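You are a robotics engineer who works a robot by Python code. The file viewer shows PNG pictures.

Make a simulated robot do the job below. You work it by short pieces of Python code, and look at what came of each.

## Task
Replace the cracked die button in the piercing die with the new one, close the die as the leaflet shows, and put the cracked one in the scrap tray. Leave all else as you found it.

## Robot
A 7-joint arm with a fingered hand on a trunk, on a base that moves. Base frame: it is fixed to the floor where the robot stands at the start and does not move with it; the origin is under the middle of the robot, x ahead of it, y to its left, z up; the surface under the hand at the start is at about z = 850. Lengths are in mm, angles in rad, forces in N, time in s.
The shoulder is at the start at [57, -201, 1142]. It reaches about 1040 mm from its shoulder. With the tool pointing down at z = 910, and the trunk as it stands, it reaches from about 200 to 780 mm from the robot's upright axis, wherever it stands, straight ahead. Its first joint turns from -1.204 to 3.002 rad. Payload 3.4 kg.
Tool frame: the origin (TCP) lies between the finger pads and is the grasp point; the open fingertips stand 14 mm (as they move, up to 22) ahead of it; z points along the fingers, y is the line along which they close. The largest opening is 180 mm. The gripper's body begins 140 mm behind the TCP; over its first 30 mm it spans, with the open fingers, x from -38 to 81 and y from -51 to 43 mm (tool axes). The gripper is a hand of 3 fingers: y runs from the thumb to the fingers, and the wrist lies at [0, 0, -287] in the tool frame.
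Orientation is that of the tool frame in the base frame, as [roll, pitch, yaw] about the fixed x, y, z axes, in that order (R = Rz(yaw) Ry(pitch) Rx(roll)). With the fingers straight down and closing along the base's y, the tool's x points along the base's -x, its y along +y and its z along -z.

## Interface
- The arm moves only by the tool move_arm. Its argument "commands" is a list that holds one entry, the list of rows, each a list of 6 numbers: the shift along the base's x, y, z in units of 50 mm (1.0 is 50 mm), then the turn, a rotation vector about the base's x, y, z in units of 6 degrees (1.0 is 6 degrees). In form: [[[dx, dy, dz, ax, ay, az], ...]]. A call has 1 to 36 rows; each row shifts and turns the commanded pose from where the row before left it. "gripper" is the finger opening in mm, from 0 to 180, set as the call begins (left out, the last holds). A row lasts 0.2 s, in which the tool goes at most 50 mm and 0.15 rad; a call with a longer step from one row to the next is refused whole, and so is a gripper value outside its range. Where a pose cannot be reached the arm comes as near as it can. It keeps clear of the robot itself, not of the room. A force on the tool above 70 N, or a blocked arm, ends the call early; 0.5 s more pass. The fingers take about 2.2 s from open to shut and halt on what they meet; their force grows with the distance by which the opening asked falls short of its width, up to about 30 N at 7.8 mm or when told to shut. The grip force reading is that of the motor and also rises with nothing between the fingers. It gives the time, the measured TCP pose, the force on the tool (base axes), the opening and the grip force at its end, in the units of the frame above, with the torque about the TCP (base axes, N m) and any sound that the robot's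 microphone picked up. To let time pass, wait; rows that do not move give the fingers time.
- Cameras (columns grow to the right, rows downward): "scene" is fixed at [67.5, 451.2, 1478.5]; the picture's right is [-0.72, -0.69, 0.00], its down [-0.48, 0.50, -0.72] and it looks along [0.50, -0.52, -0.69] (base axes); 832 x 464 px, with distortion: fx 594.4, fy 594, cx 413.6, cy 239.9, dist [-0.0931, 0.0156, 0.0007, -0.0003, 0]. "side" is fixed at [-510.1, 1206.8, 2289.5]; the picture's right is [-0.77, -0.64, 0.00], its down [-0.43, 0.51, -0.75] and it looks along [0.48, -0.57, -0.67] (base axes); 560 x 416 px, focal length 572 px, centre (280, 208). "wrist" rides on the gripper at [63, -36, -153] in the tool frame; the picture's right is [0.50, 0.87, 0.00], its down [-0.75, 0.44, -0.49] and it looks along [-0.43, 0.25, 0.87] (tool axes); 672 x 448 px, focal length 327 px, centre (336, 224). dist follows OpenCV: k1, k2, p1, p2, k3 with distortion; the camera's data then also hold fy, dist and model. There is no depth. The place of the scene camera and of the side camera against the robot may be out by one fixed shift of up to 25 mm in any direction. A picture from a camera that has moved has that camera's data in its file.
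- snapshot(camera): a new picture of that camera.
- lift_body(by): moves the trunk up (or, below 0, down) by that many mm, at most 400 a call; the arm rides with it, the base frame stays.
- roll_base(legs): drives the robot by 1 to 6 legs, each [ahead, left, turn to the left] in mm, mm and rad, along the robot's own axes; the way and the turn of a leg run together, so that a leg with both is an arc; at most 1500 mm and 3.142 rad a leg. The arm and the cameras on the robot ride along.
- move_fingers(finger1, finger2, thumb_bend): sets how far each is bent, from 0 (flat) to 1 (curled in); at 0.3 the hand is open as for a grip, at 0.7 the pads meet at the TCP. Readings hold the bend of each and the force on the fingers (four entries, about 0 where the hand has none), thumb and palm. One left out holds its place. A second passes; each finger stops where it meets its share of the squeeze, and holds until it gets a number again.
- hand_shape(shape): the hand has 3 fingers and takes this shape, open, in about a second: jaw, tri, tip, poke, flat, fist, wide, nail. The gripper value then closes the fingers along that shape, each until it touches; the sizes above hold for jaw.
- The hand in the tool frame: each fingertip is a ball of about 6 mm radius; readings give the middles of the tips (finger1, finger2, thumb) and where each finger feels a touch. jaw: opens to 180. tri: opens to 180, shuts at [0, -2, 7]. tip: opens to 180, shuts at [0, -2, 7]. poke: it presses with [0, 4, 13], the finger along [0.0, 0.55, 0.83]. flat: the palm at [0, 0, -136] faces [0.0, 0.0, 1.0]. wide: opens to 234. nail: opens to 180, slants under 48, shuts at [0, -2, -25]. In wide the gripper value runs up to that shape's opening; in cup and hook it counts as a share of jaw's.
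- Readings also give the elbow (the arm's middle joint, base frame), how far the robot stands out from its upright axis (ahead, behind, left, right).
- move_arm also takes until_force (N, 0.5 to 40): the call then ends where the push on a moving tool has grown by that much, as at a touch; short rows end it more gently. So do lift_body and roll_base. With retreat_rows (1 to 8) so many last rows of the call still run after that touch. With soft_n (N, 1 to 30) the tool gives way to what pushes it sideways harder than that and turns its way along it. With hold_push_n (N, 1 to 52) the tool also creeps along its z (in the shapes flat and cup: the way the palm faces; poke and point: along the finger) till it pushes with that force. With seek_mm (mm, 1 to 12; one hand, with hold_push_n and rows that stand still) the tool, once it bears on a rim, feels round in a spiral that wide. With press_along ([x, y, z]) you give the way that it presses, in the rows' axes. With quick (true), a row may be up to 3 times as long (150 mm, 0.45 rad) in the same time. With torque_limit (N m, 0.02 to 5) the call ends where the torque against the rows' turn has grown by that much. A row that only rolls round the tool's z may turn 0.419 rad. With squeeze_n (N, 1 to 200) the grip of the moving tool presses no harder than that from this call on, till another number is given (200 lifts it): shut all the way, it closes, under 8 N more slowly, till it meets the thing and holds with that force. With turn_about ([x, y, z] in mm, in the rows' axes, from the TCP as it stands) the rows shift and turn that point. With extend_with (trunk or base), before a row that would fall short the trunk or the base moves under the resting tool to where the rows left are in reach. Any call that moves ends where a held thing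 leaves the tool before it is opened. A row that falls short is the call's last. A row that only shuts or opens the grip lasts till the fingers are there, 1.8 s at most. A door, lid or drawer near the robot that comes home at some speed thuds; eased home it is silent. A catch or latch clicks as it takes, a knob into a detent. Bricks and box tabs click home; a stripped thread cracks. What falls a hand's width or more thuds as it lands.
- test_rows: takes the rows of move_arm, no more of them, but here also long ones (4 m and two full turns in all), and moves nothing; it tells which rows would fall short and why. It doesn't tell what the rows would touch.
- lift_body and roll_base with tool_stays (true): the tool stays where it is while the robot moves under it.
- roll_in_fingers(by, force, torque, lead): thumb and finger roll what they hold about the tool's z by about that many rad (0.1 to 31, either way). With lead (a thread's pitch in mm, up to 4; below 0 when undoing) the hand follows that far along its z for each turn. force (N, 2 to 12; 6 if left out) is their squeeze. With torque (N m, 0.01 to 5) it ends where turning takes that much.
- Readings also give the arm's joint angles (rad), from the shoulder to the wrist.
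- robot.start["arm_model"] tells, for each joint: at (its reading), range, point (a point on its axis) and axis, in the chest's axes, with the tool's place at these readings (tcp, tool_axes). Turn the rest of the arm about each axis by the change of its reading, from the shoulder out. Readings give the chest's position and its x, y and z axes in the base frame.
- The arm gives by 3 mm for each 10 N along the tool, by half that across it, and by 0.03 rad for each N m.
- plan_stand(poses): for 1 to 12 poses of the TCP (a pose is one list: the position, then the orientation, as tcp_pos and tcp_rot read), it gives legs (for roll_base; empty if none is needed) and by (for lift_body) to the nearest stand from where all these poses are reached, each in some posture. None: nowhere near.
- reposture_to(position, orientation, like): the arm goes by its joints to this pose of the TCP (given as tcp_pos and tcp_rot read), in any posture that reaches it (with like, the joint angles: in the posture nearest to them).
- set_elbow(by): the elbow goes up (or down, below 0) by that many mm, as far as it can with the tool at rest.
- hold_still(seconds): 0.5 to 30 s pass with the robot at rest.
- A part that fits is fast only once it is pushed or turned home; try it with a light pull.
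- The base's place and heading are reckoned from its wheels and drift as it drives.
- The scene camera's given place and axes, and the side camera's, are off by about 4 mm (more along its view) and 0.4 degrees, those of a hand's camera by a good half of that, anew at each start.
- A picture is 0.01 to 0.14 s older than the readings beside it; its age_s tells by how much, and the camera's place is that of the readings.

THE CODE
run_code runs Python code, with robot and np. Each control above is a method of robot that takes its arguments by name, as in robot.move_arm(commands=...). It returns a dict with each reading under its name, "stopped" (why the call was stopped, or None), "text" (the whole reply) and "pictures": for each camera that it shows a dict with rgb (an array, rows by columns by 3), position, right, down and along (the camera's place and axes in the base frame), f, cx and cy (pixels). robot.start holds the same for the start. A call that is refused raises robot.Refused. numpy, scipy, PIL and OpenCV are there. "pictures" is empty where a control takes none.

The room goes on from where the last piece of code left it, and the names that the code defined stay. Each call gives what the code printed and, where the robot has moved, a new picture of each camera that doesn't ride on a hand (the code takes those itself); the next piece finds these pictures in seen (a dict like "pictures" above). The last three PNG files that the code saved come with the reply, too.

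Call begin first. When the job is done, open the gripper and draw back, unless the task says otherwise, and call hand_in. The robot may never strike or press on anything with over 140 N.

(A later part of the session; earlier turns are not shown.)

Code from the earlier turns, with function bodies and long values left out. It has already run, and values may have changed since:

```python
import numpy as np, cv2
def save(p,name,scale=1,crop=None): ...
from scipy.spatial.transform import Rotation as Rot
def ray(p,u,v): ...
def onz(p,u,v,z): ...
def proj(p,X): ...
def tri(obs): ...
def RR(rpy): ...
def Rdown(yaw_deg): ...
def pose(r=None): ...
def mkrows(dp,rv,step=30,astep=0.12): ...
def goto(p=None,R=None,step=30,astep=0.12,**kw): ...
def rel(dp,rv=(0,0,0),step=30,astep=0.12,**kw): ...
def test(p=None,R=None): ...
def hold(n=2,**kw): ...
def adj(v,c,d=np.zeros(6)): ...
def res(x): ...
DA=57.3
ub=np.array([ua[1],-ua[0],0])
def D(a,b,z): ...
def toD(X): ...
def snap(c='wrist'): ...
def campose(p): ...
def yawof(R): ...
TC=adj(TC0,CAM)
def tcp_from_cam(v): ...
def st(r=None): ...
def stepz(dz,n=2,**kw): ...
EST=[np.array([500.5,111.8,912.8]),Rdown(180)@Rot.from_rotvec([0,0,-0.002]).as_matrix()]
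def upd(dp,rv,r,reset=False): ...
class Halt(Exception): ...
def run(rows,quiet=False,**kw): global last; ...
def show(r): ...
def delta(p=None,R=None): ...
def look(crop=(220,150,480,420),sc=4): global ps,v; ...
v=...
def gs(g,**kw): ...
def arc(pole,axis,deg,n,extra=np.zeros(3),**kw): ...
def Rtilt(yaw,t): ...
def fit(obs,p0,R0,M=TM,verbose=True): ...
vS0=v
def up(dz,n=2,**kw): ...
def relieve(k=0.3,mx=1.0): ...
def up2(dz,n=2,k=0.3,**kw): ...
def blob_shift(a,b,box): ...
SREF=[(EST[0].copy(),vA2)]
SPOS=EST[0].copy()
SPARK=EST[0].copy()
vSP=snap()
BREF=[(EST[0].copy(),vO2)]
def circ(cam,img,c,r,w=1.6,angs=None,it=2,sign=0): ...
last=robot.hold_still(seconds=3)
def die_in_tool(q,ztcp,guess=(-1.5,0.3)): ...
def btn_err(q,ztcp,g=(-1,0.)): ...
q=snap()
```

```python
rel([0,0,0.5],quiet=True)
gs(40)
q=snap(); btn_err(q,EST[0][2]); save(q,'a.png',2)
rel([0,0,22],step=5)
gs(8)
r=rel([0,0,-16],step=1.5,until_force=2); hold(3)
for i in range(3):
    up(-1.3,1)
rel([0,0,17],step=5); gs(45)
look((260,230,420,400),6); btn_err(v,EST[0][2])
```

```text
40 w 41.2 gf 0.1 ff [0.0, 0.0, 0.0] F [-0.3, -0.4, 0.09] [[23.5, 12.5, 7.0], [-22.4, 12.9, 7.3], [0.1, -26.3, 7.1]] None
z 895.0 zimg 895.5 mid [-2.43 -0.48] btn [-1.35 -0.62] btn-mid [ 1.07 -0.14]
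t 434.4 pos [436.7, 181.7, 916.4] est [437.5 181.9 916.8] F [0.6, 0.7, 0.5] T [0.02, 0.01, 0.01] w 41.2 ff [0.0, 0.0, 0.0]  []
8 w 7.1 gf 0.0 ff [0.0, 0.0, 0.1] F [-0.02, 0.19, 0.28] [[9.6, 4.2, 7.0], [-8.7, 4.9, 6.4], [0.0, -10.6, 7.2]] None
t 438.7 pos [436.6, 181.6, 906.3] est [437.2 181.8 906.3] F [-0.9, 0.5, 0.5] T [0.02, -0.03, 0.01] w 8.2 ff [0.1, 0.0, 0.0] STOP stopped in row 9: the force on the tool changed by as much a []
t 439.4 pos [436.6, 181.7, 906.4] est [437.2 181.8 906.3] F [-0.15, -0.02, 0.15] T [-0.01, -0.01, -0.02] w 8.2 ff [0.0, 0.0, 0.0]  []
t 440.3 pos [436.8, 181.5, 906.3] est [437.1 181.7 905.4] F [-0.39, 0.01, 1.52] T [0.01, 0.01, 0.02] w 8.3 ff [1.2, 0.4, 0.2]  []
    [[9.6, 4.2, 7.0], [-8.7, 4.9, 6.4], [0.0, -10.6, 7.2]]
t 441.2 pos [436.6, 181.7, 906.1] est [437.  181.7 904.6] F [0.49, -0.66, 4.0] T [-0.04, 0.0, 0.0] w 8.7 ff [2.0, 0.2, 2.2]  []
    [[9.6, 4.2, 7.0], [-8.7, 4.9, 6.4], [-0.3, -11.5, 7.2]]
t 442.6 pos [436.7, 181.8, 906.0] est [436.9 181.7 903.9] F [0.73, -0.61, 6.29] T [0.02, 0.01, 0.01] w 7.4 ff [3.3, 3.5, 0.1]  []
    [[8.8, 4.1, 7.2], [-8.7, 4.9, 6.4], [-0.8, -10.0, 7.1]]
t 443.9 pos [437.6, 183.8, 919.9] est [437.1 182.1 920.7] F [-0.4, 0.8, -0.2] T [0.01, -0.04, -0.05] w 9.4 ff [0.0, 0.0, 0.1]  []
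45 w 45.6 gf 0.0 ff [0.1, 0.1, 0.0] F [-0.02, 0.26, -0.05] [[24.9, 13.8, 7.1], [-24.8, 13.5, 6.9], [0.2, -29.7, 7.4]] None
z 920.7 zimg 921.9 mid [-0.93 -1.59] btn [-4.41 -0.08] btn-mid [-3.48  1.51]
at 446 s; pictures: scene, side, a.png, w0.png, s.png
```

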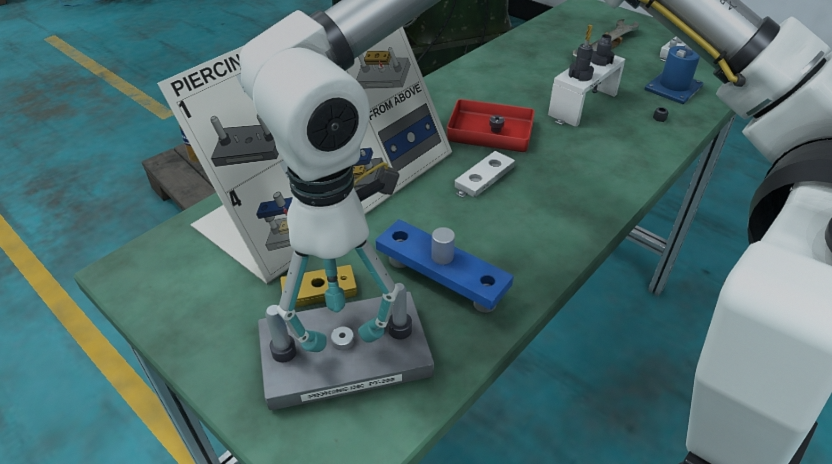

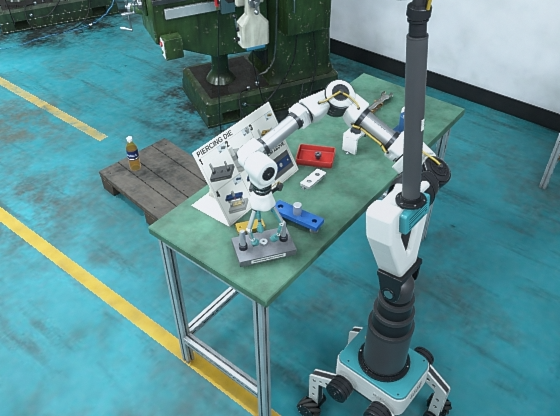

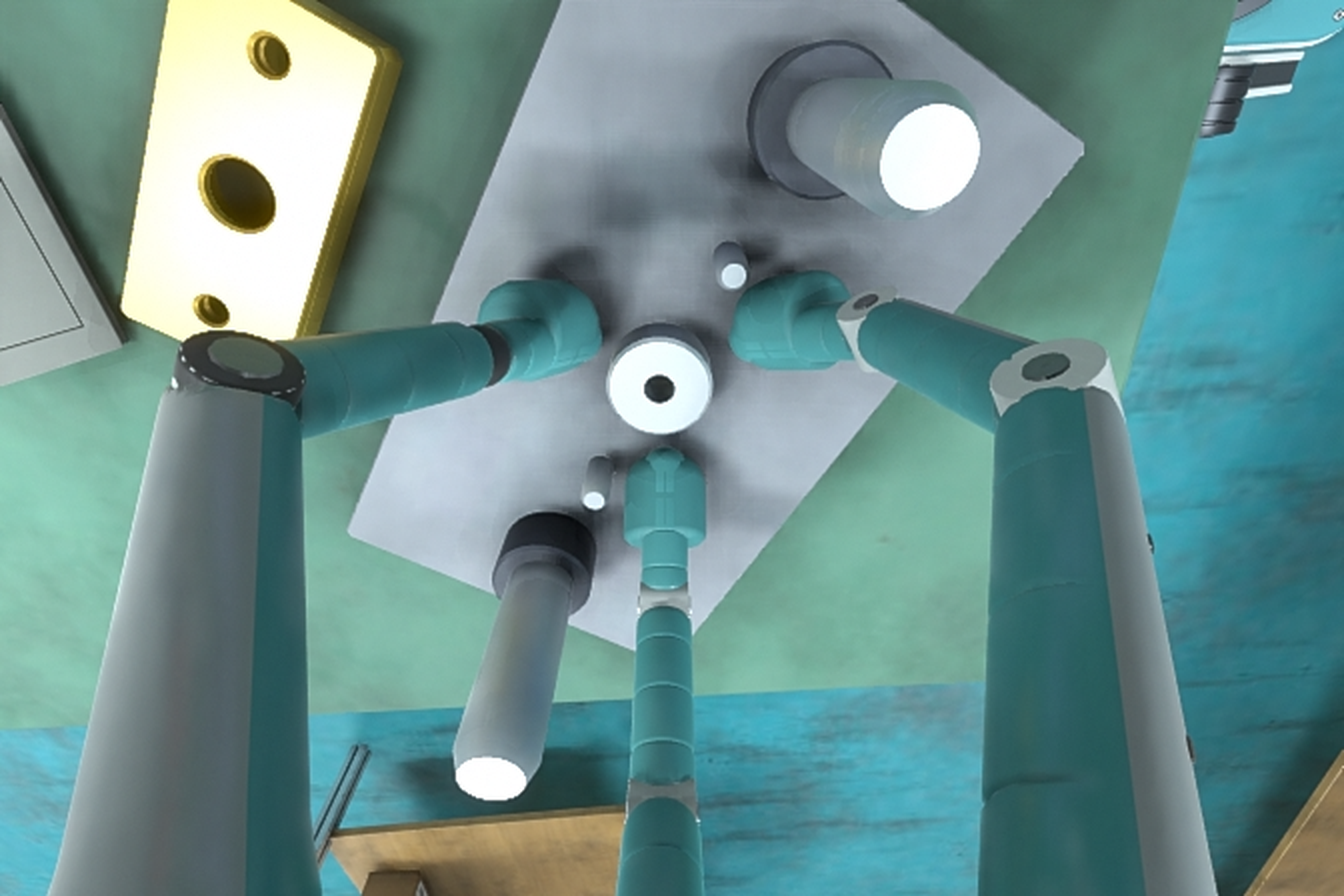

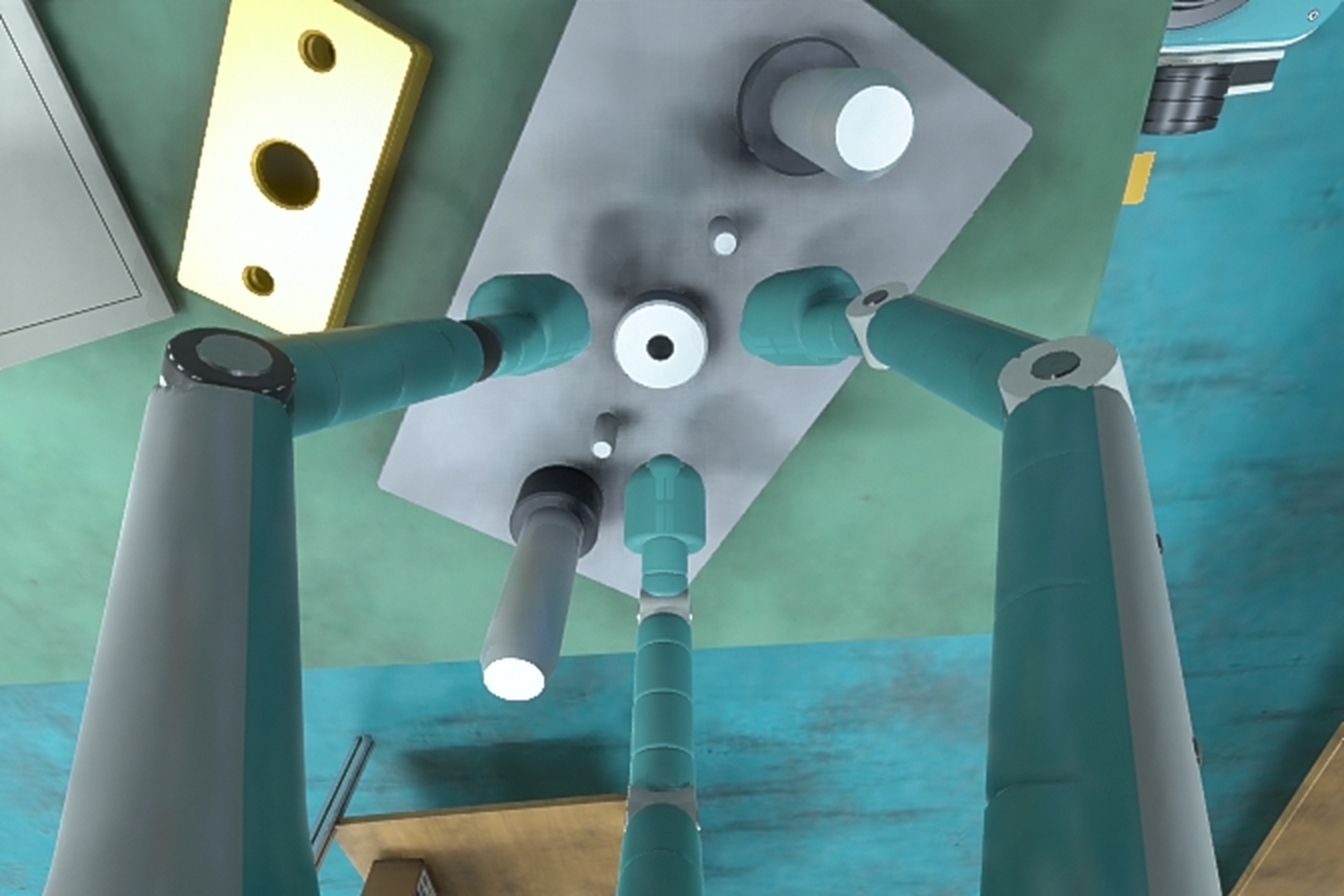

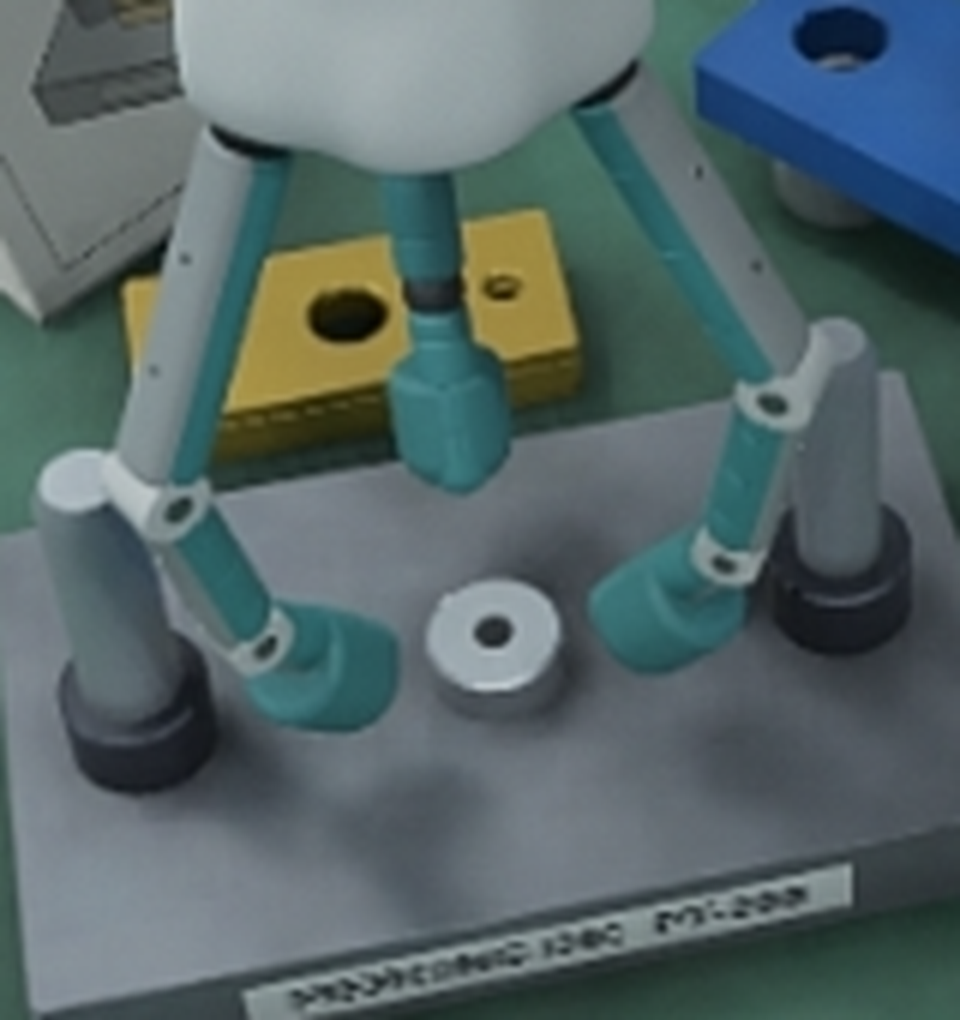

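```python
rel([0,0,990-EST[0][2]],step=15)
p=SPARK.copy(); p[2]=990; goto(p,Rdown(DA),gripper=78)
p[2]=895; goto(p,step=12,until_force=3); hold(2)
def strip_in_tool(q,z,g=(-1.5,-11.)):
    L=circ(TC,q['rgb'],[g[0]-37,g[1],z],4.6,w=2.5,it=3); R_=circ(TC,q['rgb'],[g[0]+37,g[1],z],4.6,w=2.5,it=3); c=circ(TC,q['rgb'],[g[0],g[1],z],9.6,w=2.5,it=3)
    print('L',L[0][:2],'%.2f'%L[1],'R',R_[0][:2],'%.2f'%R_[1],'c',c[0][:2],'%.2f'%c[1],'sp %.2f'%np.linalg.norm(L[0]-R_[0]))
    return L[0],R_[0],c[0]
strip_in_tool(vSP,3); strip_in_tool(SREF[-1][1],4); strip_in_tool(vS0,34,(-2.6,-10.2))
q=snap(); strip_in_tool(q,33); save(q,'a.png',2)
```

```text
t 447.2 pos [438.1, 181.4, 991.4] est [437.3 182.  990.3] F [-0.5, 0.4, -0.2] T [-0.01, -0.01, -0.03] w 45.4 ff [0.0, 0.0, 0.1]  []
t 448.5 pos [536.3, 138.8, 989.9] est [536.6 139.6 990. ] F [0.3, 0.1, 0.2] T [0.01, -0.02, -0.04] w 77.9 ff [0.0, 0.0, 0.0]  []
t 452.9 pos [536.7, 139.6, 894.9] est [536.7 139.8 895. ] F [1.0, 0.2, 0.1] T [-0.03, 0.0, 0.0] w 77.9 ff [0.1, 0.0, 0.1]  []
t 453.4 pos [537.0, 139.5, 894.8] est [536.7 139.8 895. ] F [-0.14, 0.17, 0.33] T [0.0, -0.02, -0.01] w 77.9 ff [0.0, 0.0, 0.0]  []
L [-37.7 -10.7] 4.98 R [ 35.55 -10.77] 4.71 c [ -0.78 -11.23] 9.52 sp 73.25
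L [-37.37 -11.05] 4.37 R [ 35.65 -10.95] 4.75 c [ -0.49 -10.91] 9.12 sp 73.02
L [-39.97  -9.8 ] 3.00 R [33.81 -9.93] 3.03 c [ -2.38 -10.39] 9.41 sp 73.78
L [-36.68 -11.97] 5.01 R [ 36.41 -12.48] 4.63 c [  0.65 -12.44] 9.14 sp 73.08
at 453 s; pictures: scene, side, a.png
```

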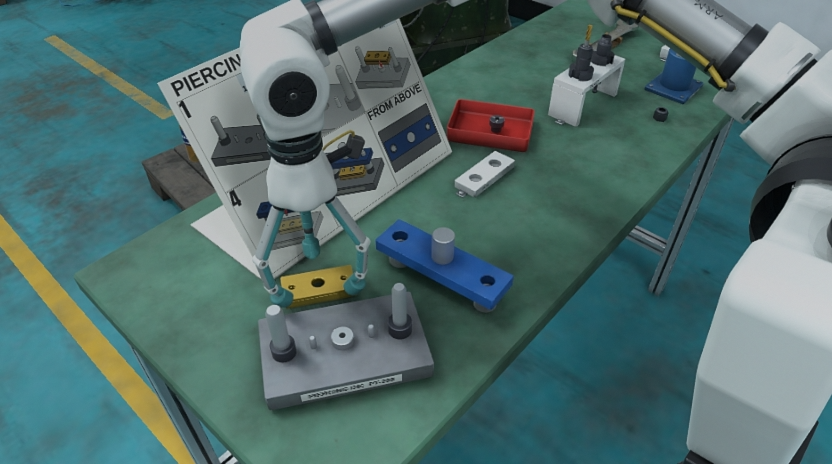

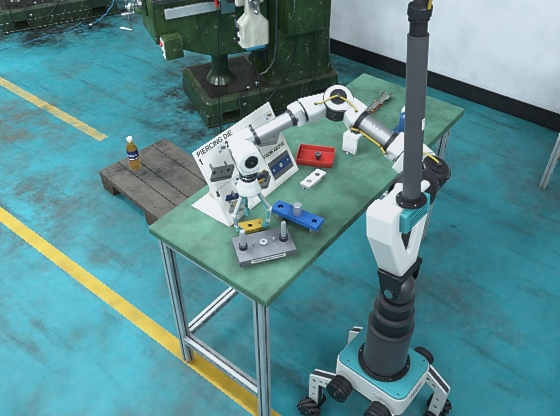

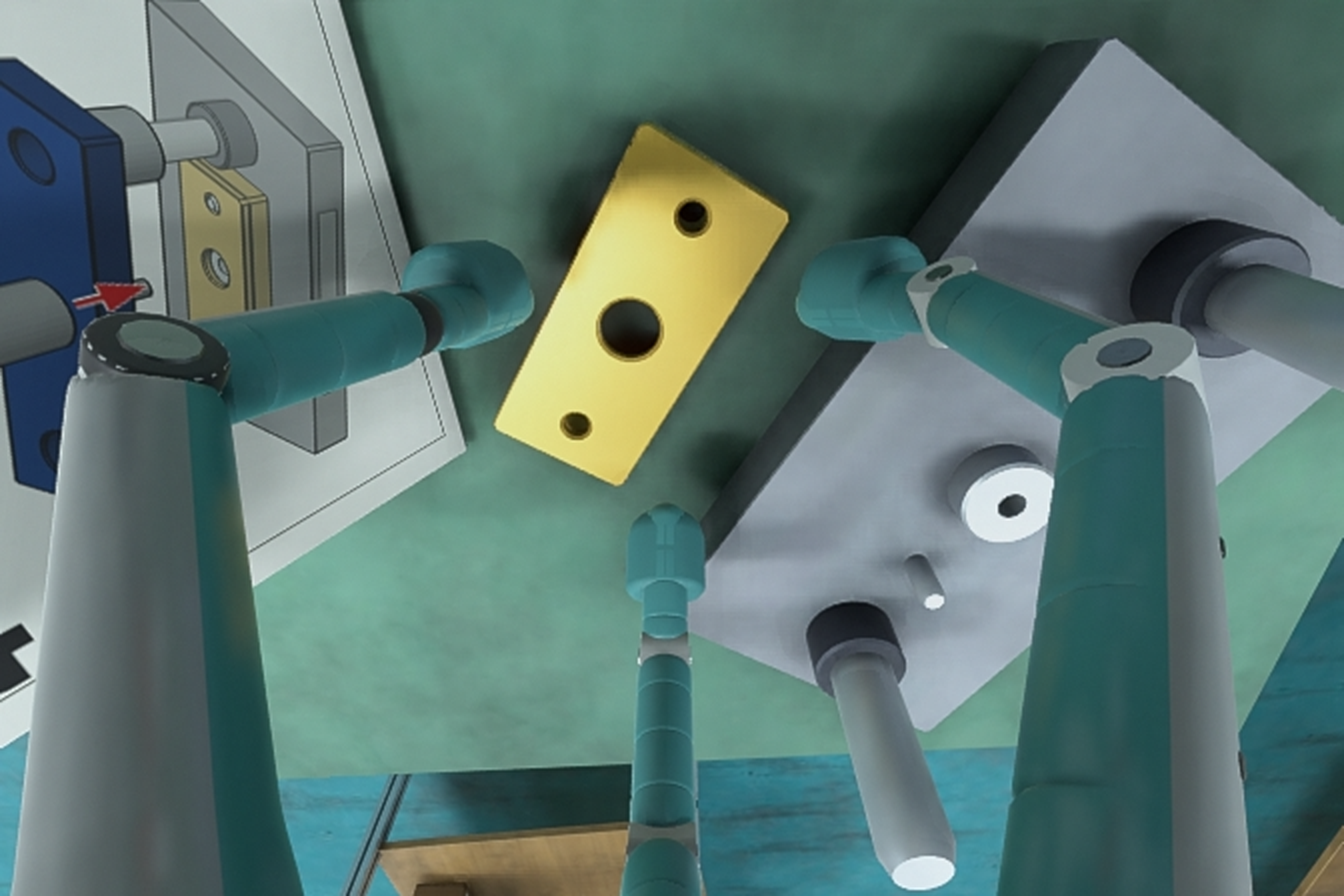

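```python
rel(EST[1]@np.array([0.6,-1.8,0]))
r=rel([0,0,866.3-EST[0][2]],step=3,until_force=2.5); hold(3)
strip_in_tool(snap(),4)
gs(66,squeeze_n=14); gs(59); gs(55.5)
vG=snap(); strip_in_tool(vG,4)
up(3); up(3)
last=robot.hold_still(seconds=4); show(last)
vG2=snap(); strip_in_tool(vG2,4); print(blob_shift(vG,vG2,(335,110,363,137)),blob_shift(vG,vG2,(270,227,296,251)))
save(vG2,'a.png',2)
```

```text
t 454.0 pos [538.9, 139.4, 896.1] est [538.1 138.5 895.2] F [0.1, 0.4, -0.7] T [-0.04, 0.04, 0.02] w 77.9 ff [0.0, 0.1, 0.0]  []
t 456.4 pos [538.0, 138.7, 866.6] est [538.1 138.5 866.4] F [-0.2, -0.4, -0.8] T [0.0, 0.02, 0.02] w 77.9 ff [0.0, 0.0, 0.0]  []
t 457.1 pos [537.8, 138.8, 866.5] est [538.1 138.5 866.4] F [-0.12, -0.13, 0.12] T [-0.01, 0.03, 0.03] w 77.9 ff [0.1, 0.1, 0.0]  []
L [-38.54 -10.1 ] 5.03 R [ 35.02 -10.4 ] 4.69 c [ -1.51 -10.68] 9.54 sp 73.56
66 w 67.3 gf 0.1 ff [0.0, 0.0, 0.2] F [0.13, 0.16, 0.35] [[33.6, 19.9, 6.7], [-34.3, 19.5, 7.2], [-0.3, -39.8, 6.6]] None
59 w 59.3 gf 1.4 ff [1.0, 1.1, 2.9] F [0.59, -0.41, 1.17] [[28.4, 17.0, 6.9], [-29.0, 17.1, 7.2], [0.2, -38.0, 8.1]] [[29.0, 11.7, 7.1], [-28.4, 13.0, 7.0], [-0.3, -34.3, 6.6]]
55.5 w 57.1 gf 7.5 ff [4.7, 5.0, 9.6] F [0.18, -0.38, 0.1] [[26.4, 15.6, 7.1], [-25.8, 15.8, 7.4], [0.0, -37.9, 7.6]] [[26.1, 11.6, 6.3], [-26.4, 11.9, 6.8], [0.2, -33.9, 6.4]]
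L [-38.74 -10.06] 5.01 R [ 35.01 -10.05] 4.77 c [ -1.37 -10.63] 9.45 sp 73.75
t 465.2 pos [538.1, 137.8, 866.9] est [538.1 138.4 868.9] F [-0.11, 0.27, -5.12] T [0.02, 0.03, 0.0] w 56.0 ff [5.1, 5.0, 10.2]  []
    [[24.8, 16.1, 7.7], [-25.8, 15.8, 7.4], [0.0, -37.9, 7.6]]
t 466.9 pos [538.2, 139.1, 870.6] est [538.1 138.5 871.6] F [-0.04, 0.4, -2.16] T [0.02, 0.07, 0.04] w 57.1 ff [2.2, 2.4, 4.7]  []
    [[26.1, 17.3, 6.9], [-25.2, 17.0, 7.5], [0.0, -37.9, 7.6]]
t 470.9 pos [539.3, 137.9, 871.9] est [538.1 138.5 871.6] F [-0.05, -0.22, -2.05] T [0.01, 0.06, -0.01] w 56.4 ff [3.0, 2.5, 5.6]  []
L [-35.71 -11.06] 4.81 R [ 35.45 -10.79] 4.56 c [  0.69 -11.06] 8.89 sp 71.16
[-0.34 -1.39  0.97] [ 0.65 -4.64  0.98]
at 471 s; pictures: scene, side, a.png
```

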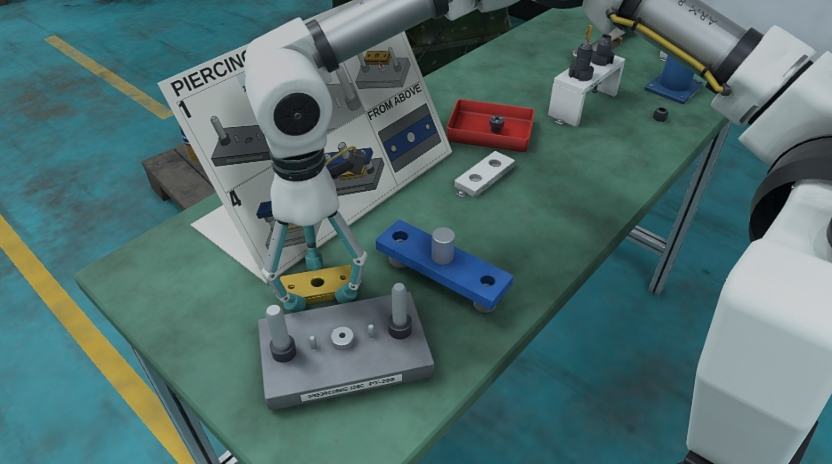

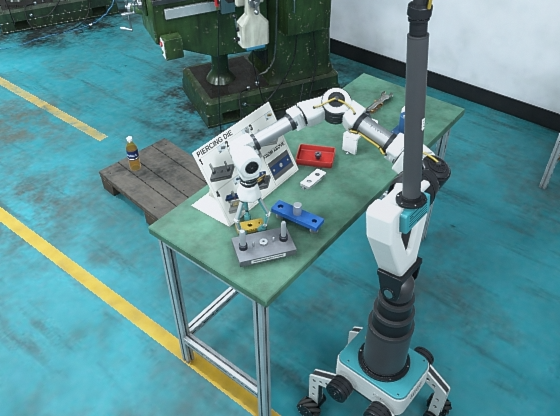

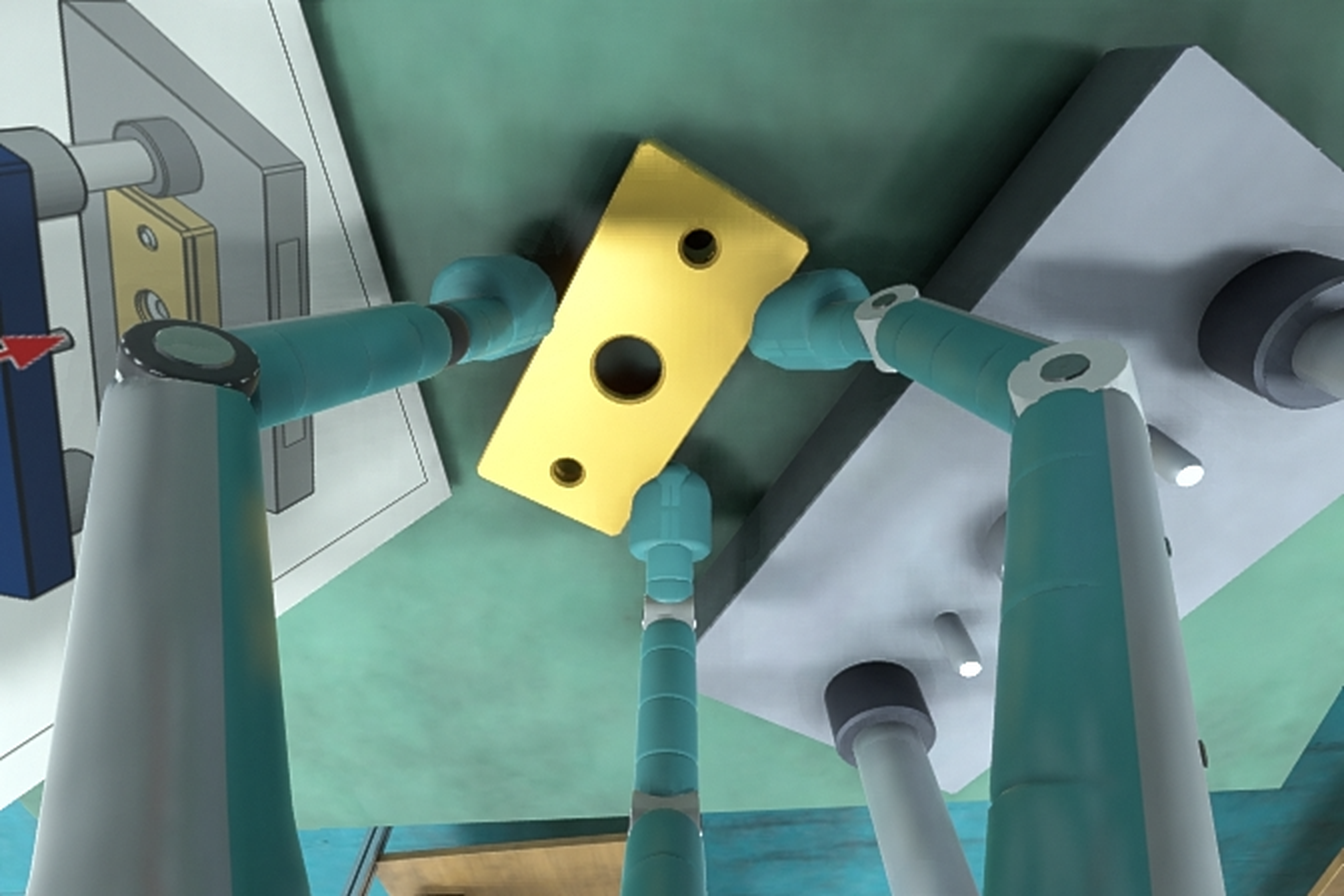

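```python
gs(74)
r=rel([0,0,866.0-EST[0][2]],step=2,until_force=2.5); hold(3)
strip_in_tool(snap(),4)
gs(46,squeeze_n=16)
last=robot.hold_still(seconds=2); show(last); print(last['fingertips'])
vG=snap(); strip_in_tool(vG,4)
up(3); up(3)
for i in range(3):
    last=robot.hold_still(seconds=4); show(last); print(last['fingertips'])
    vG2=snap(); print(blob_shift(vG,vG2,(335,110,363,137)),blob_shift(vG,vG2,(270,227,296,251)))
strip_in_tool(vG2,4); save(vG2,'a.png',2)
```

```text
74 w 73.8 gf 0.0 ff [0.0, 0.0, 0.1] F [-0.21, -0.18, 0.23] [[37.6, 22.3, 7.0], [-37.4, 21.9, 7.4], [-0.3, -43.5, 7.7]] None
t 474.0 pos [539.2, 138.4, 866.6] est [538.3 138.5 866.1] F [0.3, 0.2, 0.1] T [-0.04, -0.01, -0.01] w 73.8 ff [0.1, 0.0, 0.1]  []
t 474.6 pos [539.0, 138.5, 866.4] est [538.3 138.5 866.1] F [0.28, -0.31, -0.04] T [-0.03, 0.04, 0.0] w 73.8 ff [0.1, 0.1, 0.0]  []
L [-37.83 -10.33] 5.00 R [35.72 -9.85] 4.75 c [ -0.23 -10.4 ] 9.16 sp 73.56
46 w 52.8 gf 15.6 ff [11.8, 11.7, 22.1] F [-1.09, 0.71, 0.03] [[17.3, 14.1, 4.7], [-18.3, 13.8, 4.6], [-0.3, -38.8, 7.5]] [[17.9, 10.1, 4.7], [-17.7, 9.8, 4.8], [-0.1, -36.5, 7.0]]
t 478.9 pos [539.6, 139.3, 866.7] est [538.3 138.5 866.1] F [-1.41, 0.7, 0.09] T [0.02, 0.07, 0.02] w 52.7 ff [11.9, 11.8, 22.0]  []
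[[17.3, 14.1, 4.7], [-18.3, 13.8, 4.6], [-0.3, -38.8, 7.5]]
L [-37.93 -11.89] 5.01 R [ 35.6  -11.35] 4.69 c [ -1.13 -11.85] 9.71 sp 73.53
t 480.0 pos [539.7, 139.0, 866.6] est [538.6 138.6 868.6] F [-0.11, -0.14, -4.87] T [0.07, 0.03, -0.02] w 52.9 ff [11.3, 11.1, 22.6]  []
    [[17.9, 13.2, 5.2], [-18.2, 13.3, 4.9], [-0.3, -38.8, 7.5]]
t 481.1 pos [539.8, 139.5, 870.8] est [538.8 138.8 871.5] F [-0.06, -0.16, -5.63] T [0.05, 0.05, -0.02] w 52.9 ff [11.2, 11.1, 22.6]  []
    [[17.9, 13.2, 5.2], [-18.2, 13.3, 4.9], [-0.3, -38.8, 7.5]]
t 485.1 pos [539.8, 139.5, 870.6] est [538.8 138.8 871.5] F [-0.07, 0.1, -5.91] T [0.04, 0.07, -0.01] w 53.0 ff [11.1, 11.3, 22.4]  []
[[17.9, 13.2, 5.2], [-18.2, 13.3, 4.9], [-0.3, -38.8, 7.5]]
[-1.4  -1.12  0.99] [-0.96 -1.15  1.  ]
t 489.1 pos [539.8, 139.4, 870.6] est [538.8 138.8 871.5] F [0.08, -0.01, -5.68] T [0.04, 0.05, 0.0] w 53.0 ff [11.0, 11.3, 22.6]  []
[[17.9, 13.2, 5.2], [-18.2, 13.3, 4.9], [-0.3, -38.8, 7.5]]
[-1.41 -1.13  0.99] [-0.96 -1.15  1.  ]
t 493.1 pos [539.8, 139.5, 870.6] est [538.8 138.8 871.5] F [-0.12, -0.1, -5.78] T [0.03, 0.07, 0.0] w 53.0 ff [11.0, 11.3, 22.5]  []
[[17.9, 13.2, 5.2], [-18.2, 13.3, 4.9], [-0.3, -38.8, 7.5]]
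[-1.4  -1.13  0.99] [-0.95 -1.15  1.  ]
L [-37.49 -12.57] 5.03 R [ 35.71 -12.26] 4.66 c [ -0.07 -12.59] 9.06 sp 73.20
at 493 s; pictures: scene, side, a.png
```

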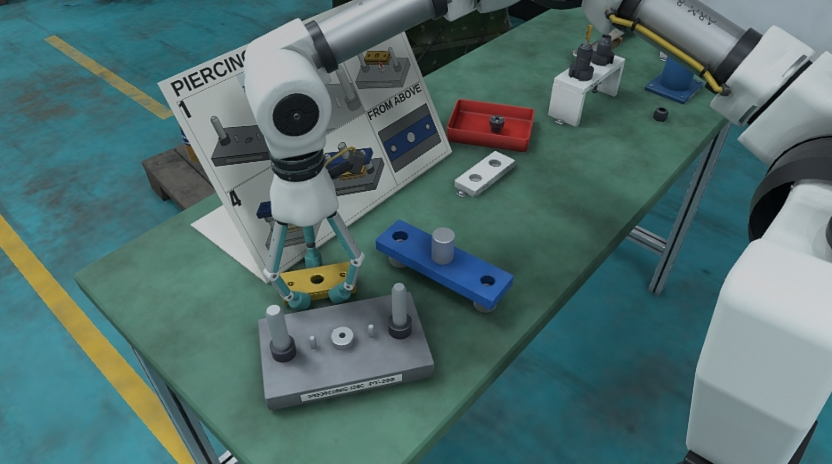

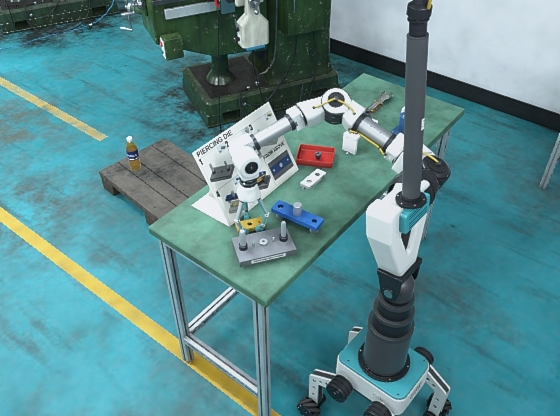

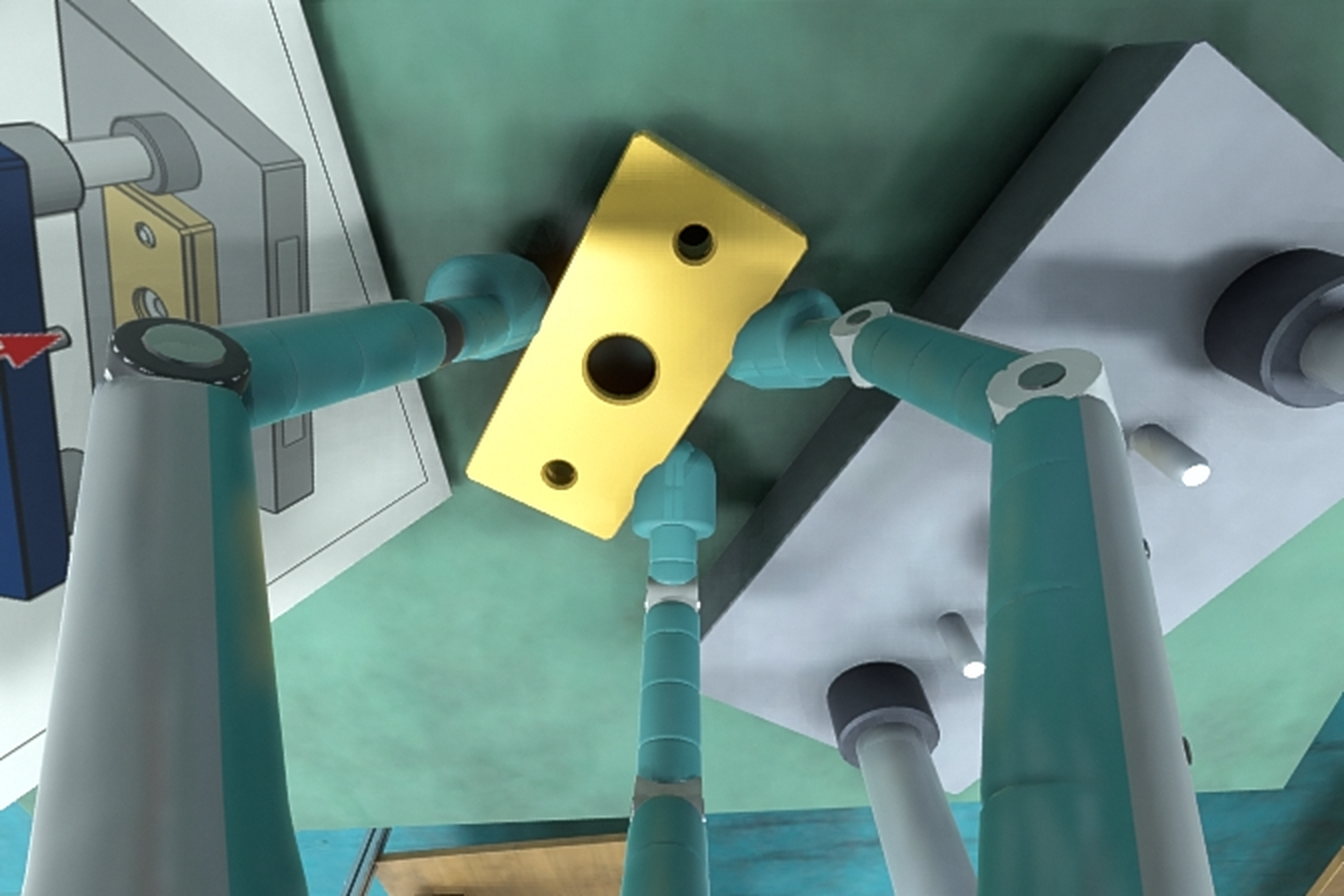

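```python
def posts_in_tool(q,ztcp,g):
    zp=ztcp-957.0; out=[]
    for sx,r in [(-1,6.9),(1,5.9)]:
        c=np.array([g[0]+sx*72.6,g[1],zp])
        # coarse: centroid of the bright cap
        uv=proj(TC,c)[0]; I=np.asarray(q['rgb'],float).mean(2); R_=int(r*327/((c-TC['position'])@TC['along'])*1.7)
        x0,y0=int(uv[0]-R_),max(0,int(uv[1]-R_)); sub=I[y0:int(uv[1]+R_),x0:int(uv[0]+R_)]
        m=(sub>sub.max()*0.88).astype(np.uint8); n,lab,stt,cen=cv2.connectedComponentsWithStats(m); k=1+stt[1:,4].argmax()
        c=onz(TC,x0+cen[k][0]+.5,y0+cen[k][1]+.5,zp)
        out.append(circ(TC,q['rgb'],c,r,w=1.5,it=3,sign=-1))
    return out
for p,q in BREF:
    (L,rl,_,_),(R_,rr,_,_)=posts_in_tool(q,p[2],(-1.5,0))
    dl,dr,_=die_in_tool(q,p[2])
    print(p[2].round(1),L,R_,'%.2f %.2f sp %.2f'%(rl,rr,np.linalg.norm(L-R_)),'mid-dowelmid',((L+R_-dl-dr)/2)[:2],'ang %.2f %.2f'%(np.degrees(np.arctan2(*(R_-L)[1::-1])),np.degrees(np.arctan2(*(dr-dl)[1::-1]))))
def strip_err(q,ztcp,gp,gs_,SPP=145.6):
    (L,rl,_,_),(R_,rr,_,_)=posts_in_tool(q,ztcp,gp); C=TC['position']
    s=SPP/np.linalg.norm(L-R_); m=C+s*((L+R_)/2-C)
    a=circ(TC,q['rgb'],[gs_[0]-37,gs_[1],5.5],4.95,w=1.6,it=3)[0]; b=circ(TC,q['rgb'],[gs_[0]+36.7,gs_[1],5.5],4.75,w=1.6,it=3)[0]
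    e=((a+b)/2-m)[:2]; da=np.degrees(np.arctan2(*(b-a)[1::-1])-np.arctan2(*(R_-L)[1::-1]))
    print('z %.1f zimg %.1f'%(ztcp,m[2]+957),'posts',m[:2],'strip',((a+b)/2)[:2],'sp %.2f'%np.linalg.norm(a-b),'err',e,'dang %.2f'%da)
    return e,da
for p,q in SREF: strip_err(q,p[2],(-1.5,-11),(-1.5,-10.7))
strip_err(vS0,925.5,(-2.5,-10),(-1.5,-10.7)) if 0 else None
rel([0,0,948-EST[0][2]],step=7)
p=SPOS+EST[1]@np.array([0,1.3,0]); p[2]=948
goto(p+ub*117,step=8); goto(p,step=9); hold(2)
p[2]=926; goto(p,step=4,until_force=3); hold(3)
look((220,170,460,430)); strip_err(v,EST[0][2],(-1.5,-12),(-1.5,-12.1))
```

```text
894.9 [-76.01   0.44 -62.13] [ 72.29   0.2  -62.13] 7.93 6.22 sp 148.30 mid-dowelmid [0.07 0.19] ang -0.09 -0.05
897.6 [-76.42   0.5  -59.43] [ 72.45   0.18 -59.43] 7.96 6.24 sp 148.88 mid-dowelmid [-0.05  0.23] ang -0.12 -0.16
900.7 [-75.18   0.08 -56.32] [ 72.71  -0.25 -56.32] 7.90 6.19 sp 147.90 mid-dowelmid [0.1  0.19] ang -0.13 -0.08
904.9 [-74.16   0.23 -52.1 ] [ 72.61  -0.06 -52.1 ] 7.83 6.16 sp 146.77 mid-dowelmid [0.26 0.16] ang -0.12 -0.08
909.9 [-74.23   0.31 -47.06] [ 73.14   0.08 -47.06] 7.85 6.19 sp 147.37 mid-dowelmid [0.12 0.18] ang -0.09 -0.08
915.1 [-75.24   0.11 -41.91] [ 72.55  -0.09 -41.91] 7.89 6.20 sp 147.79 mid-dowelmid [0.05 0.17] ang -0.08 -0.14
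923.2 [-75.38   0.83 -33.8 ] [ 71.5    0.61 -33.8 ] 7.82 6.16 sp 146.88 mid-dowelmid [0.19 0.13] ang -0.09 -0.13
z 907.4 zimg 905.5 posts [  0.58 -10.32] strip [ -1.33 -10.77] sp 73.68 err [-1.91 -0.45] dang 0.16
z 910.2 zimg 907.9 posts [  0.03 -10.18] strip [ -1.5  -10.67] sp 73.68 err [-1.53 -0.49] dang 0.26
z 913.2 zimg 911.4 posts [ -0.6  -11.49] strip [ -1.47 -10.77] sp 73.65 err [-0.88  0.72] dang 0.17
z 916.1 zimg 914.6 posts [  0.36 -11.84] strip [ -1.48 -10.78] sp 73.67 err [-1.84  1.07] dang 0.18
z 924.3 zimg 924.3 posts [  0.47 -10.74] strip [ -1.48 -10.81] sp 73.72 err [-1.95 -0.07] dang 0.25
t 496.0 pos [538.8, 139.8, 949.4] est [538.8 139.  948.3] F [0.1, 0.1, -5.8] T [0.02, 0.06, 0.04] w 53.1 ff [11.1, 11.3, 22.5]  []
t 497.3 pos [526.9, 124.5, 948.7] est [526.6 125.4 948.1] F [0.4, 0.7, -5.6] T [0.05, 0.05, -0.01] w 50.0 ff [8.1, 9.4, 17.4]  []
t 501.0 pos [428.4, 188.5, 948.7] est [428.1 188.8 948.1] F [-0.1, -0.1, -6.4] T [0.08, 0.08, 0.0] w 51.6 ff [10.5, 11.6, 22.1]  []
t 501.4 pos [428.4, 188.4, 948.9] est [428.1 188.8 948.1] F [-0.06, -0.16, -5.88] T [0.06, 0.05, -0.01] w 51.6 ff [10.5, 11.6, 22.1]  []
t 503.1 pos [427.5, 187.8, 926.8] est [427.9 188.6 926.2] F [0.8, -0.2, -5.9] T [0.04, 0.08, -0.02] w 50.9 ff [10.6, 11.7, 22.0]  []
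t 503.8 pos [427.2, 187.8, 926.7] est [427.9 188.6 926.2] F [0.02, 0.15, -5.79] T [0.06, 0.07, 0.0] w 50.9 ff [10.5, 11.6, 22.0]  []
z 926.2 zimg 925.2 posts [ -1.37 -12.42] strip [ -1.23 -11.17] sp 73.74 err [0.14 1.24] dang 0.60
at 504 s; pictures: scene, side, w0.png, s.png
```

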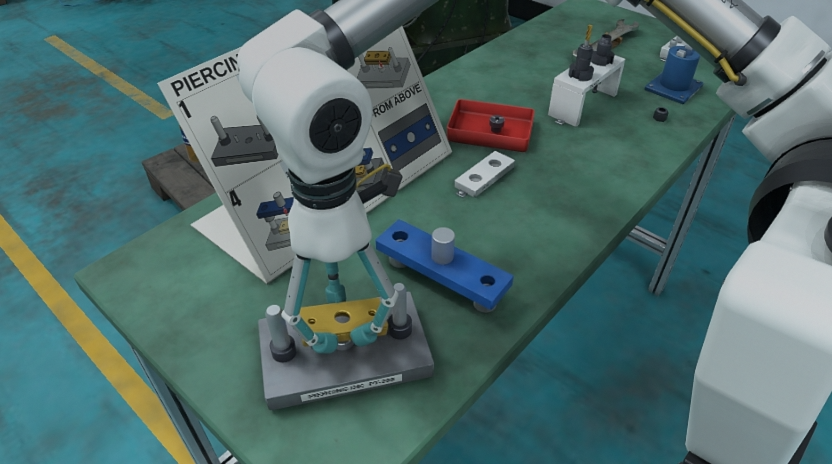

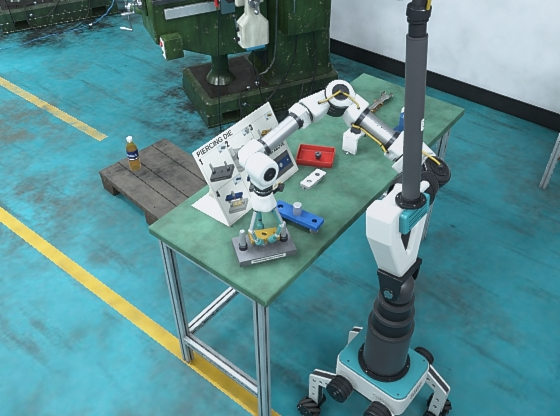

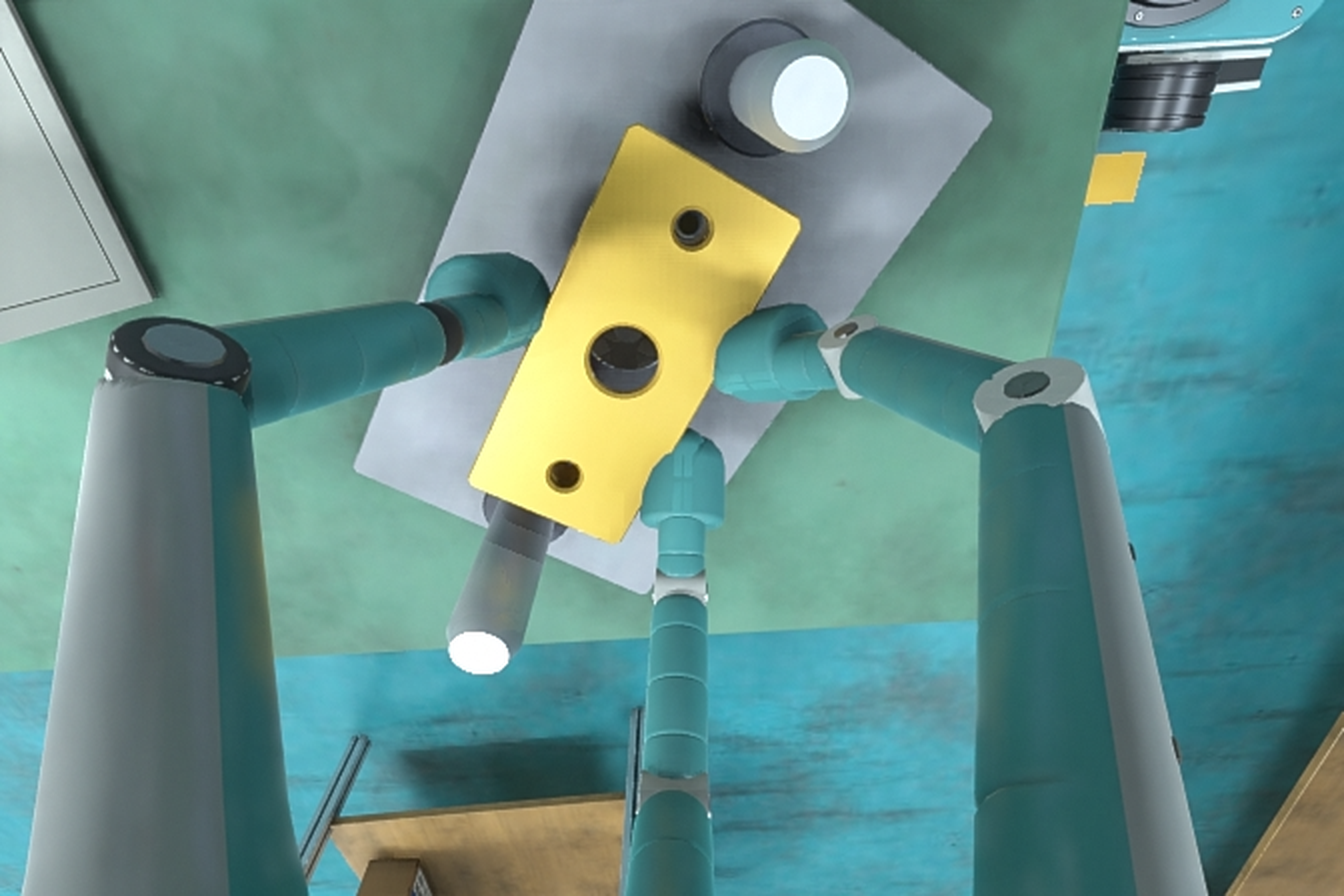

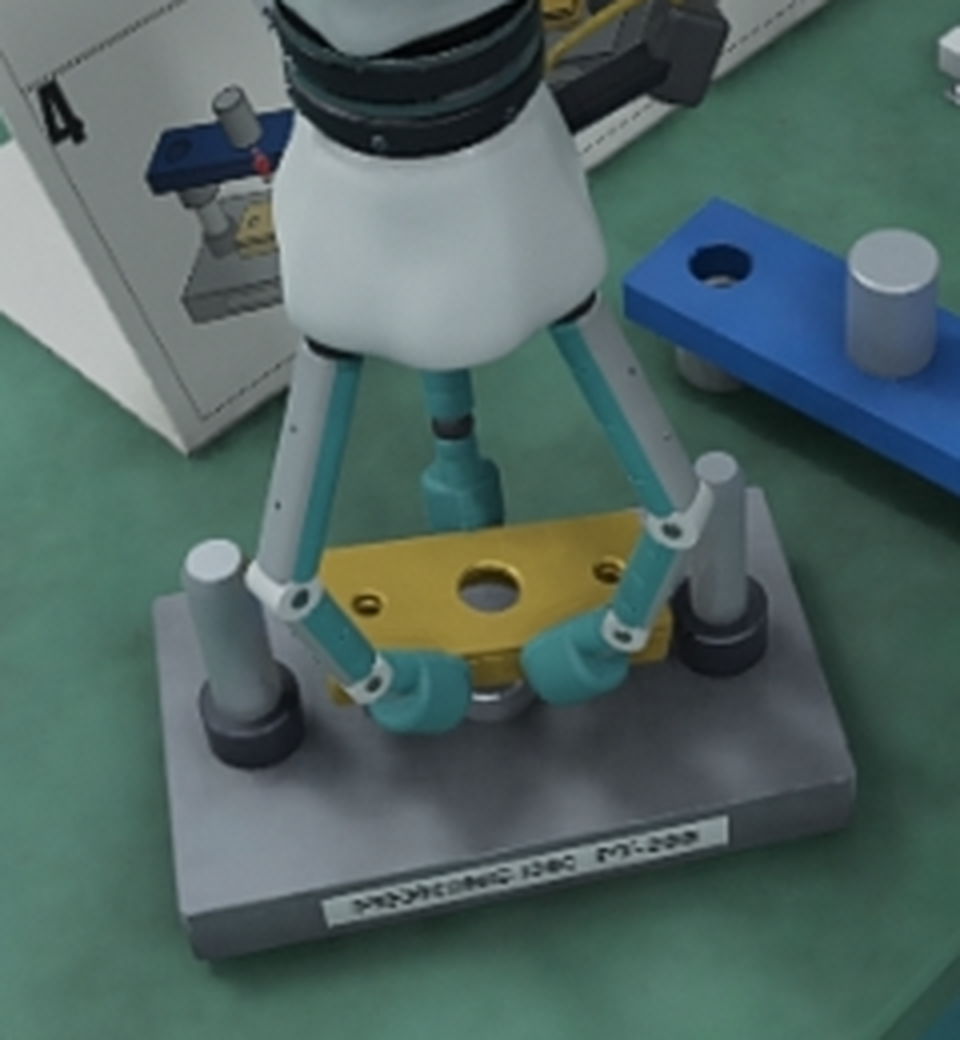

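```python
print(last['fingertips'],last.get('touch'))
SM=dict(LB=(-50,-22.6,0),LF=(-50,22.6,0),RB=(50,-22.6,0),RF=(50,22.6,0),dL=(-37,0,0),dR=(37,0,0),c=(0,0,0))
o_now=dict(RB=(631,124),RF=(803,222),LF=(618,545),LB=(468,483),dR=(691,229),dL=(564,475),c=(623,360))
o_old=dict(RB=(637,133),RF=(808,238),LF=(609,540),LB=(466,474),dR=(694,244),dL=(559,473),c=(620,368))
for o in (o_old,o_now):
    p,R=fit([(TC,o)],[0,-11,5],np.eye(3),SM); print(p,np.degrees(Rot.from_matrix(R).as_rotvec()))
save(v,'a.png',5,(215,45,425,290))
```

```text
[[13.2, 13.3, 5.2], [-12.7, 13.8, 4.6], [-0.3, -40.1, 7.3]] [[12.5, 9.4, 5.1], [-13.0, 10.3, 3.7], [-0.4, -37.1, 7.0]]
res [-1. -0. -1.  3.  0. -1.  0. -0.  1. -4. -0.  1.  1.  0.]
[ -0.01 -12.76   3.39] [-0.06  0.17  0.16]
res [-0. -1. -1.  1. -1. -1.  1. -1.  1. -2. -0.  2.  0.  2.]
[  1.74 -12.95   4.05] [-0.42 -5.85 -1.95]
at 504 s; pictures: a.png
```

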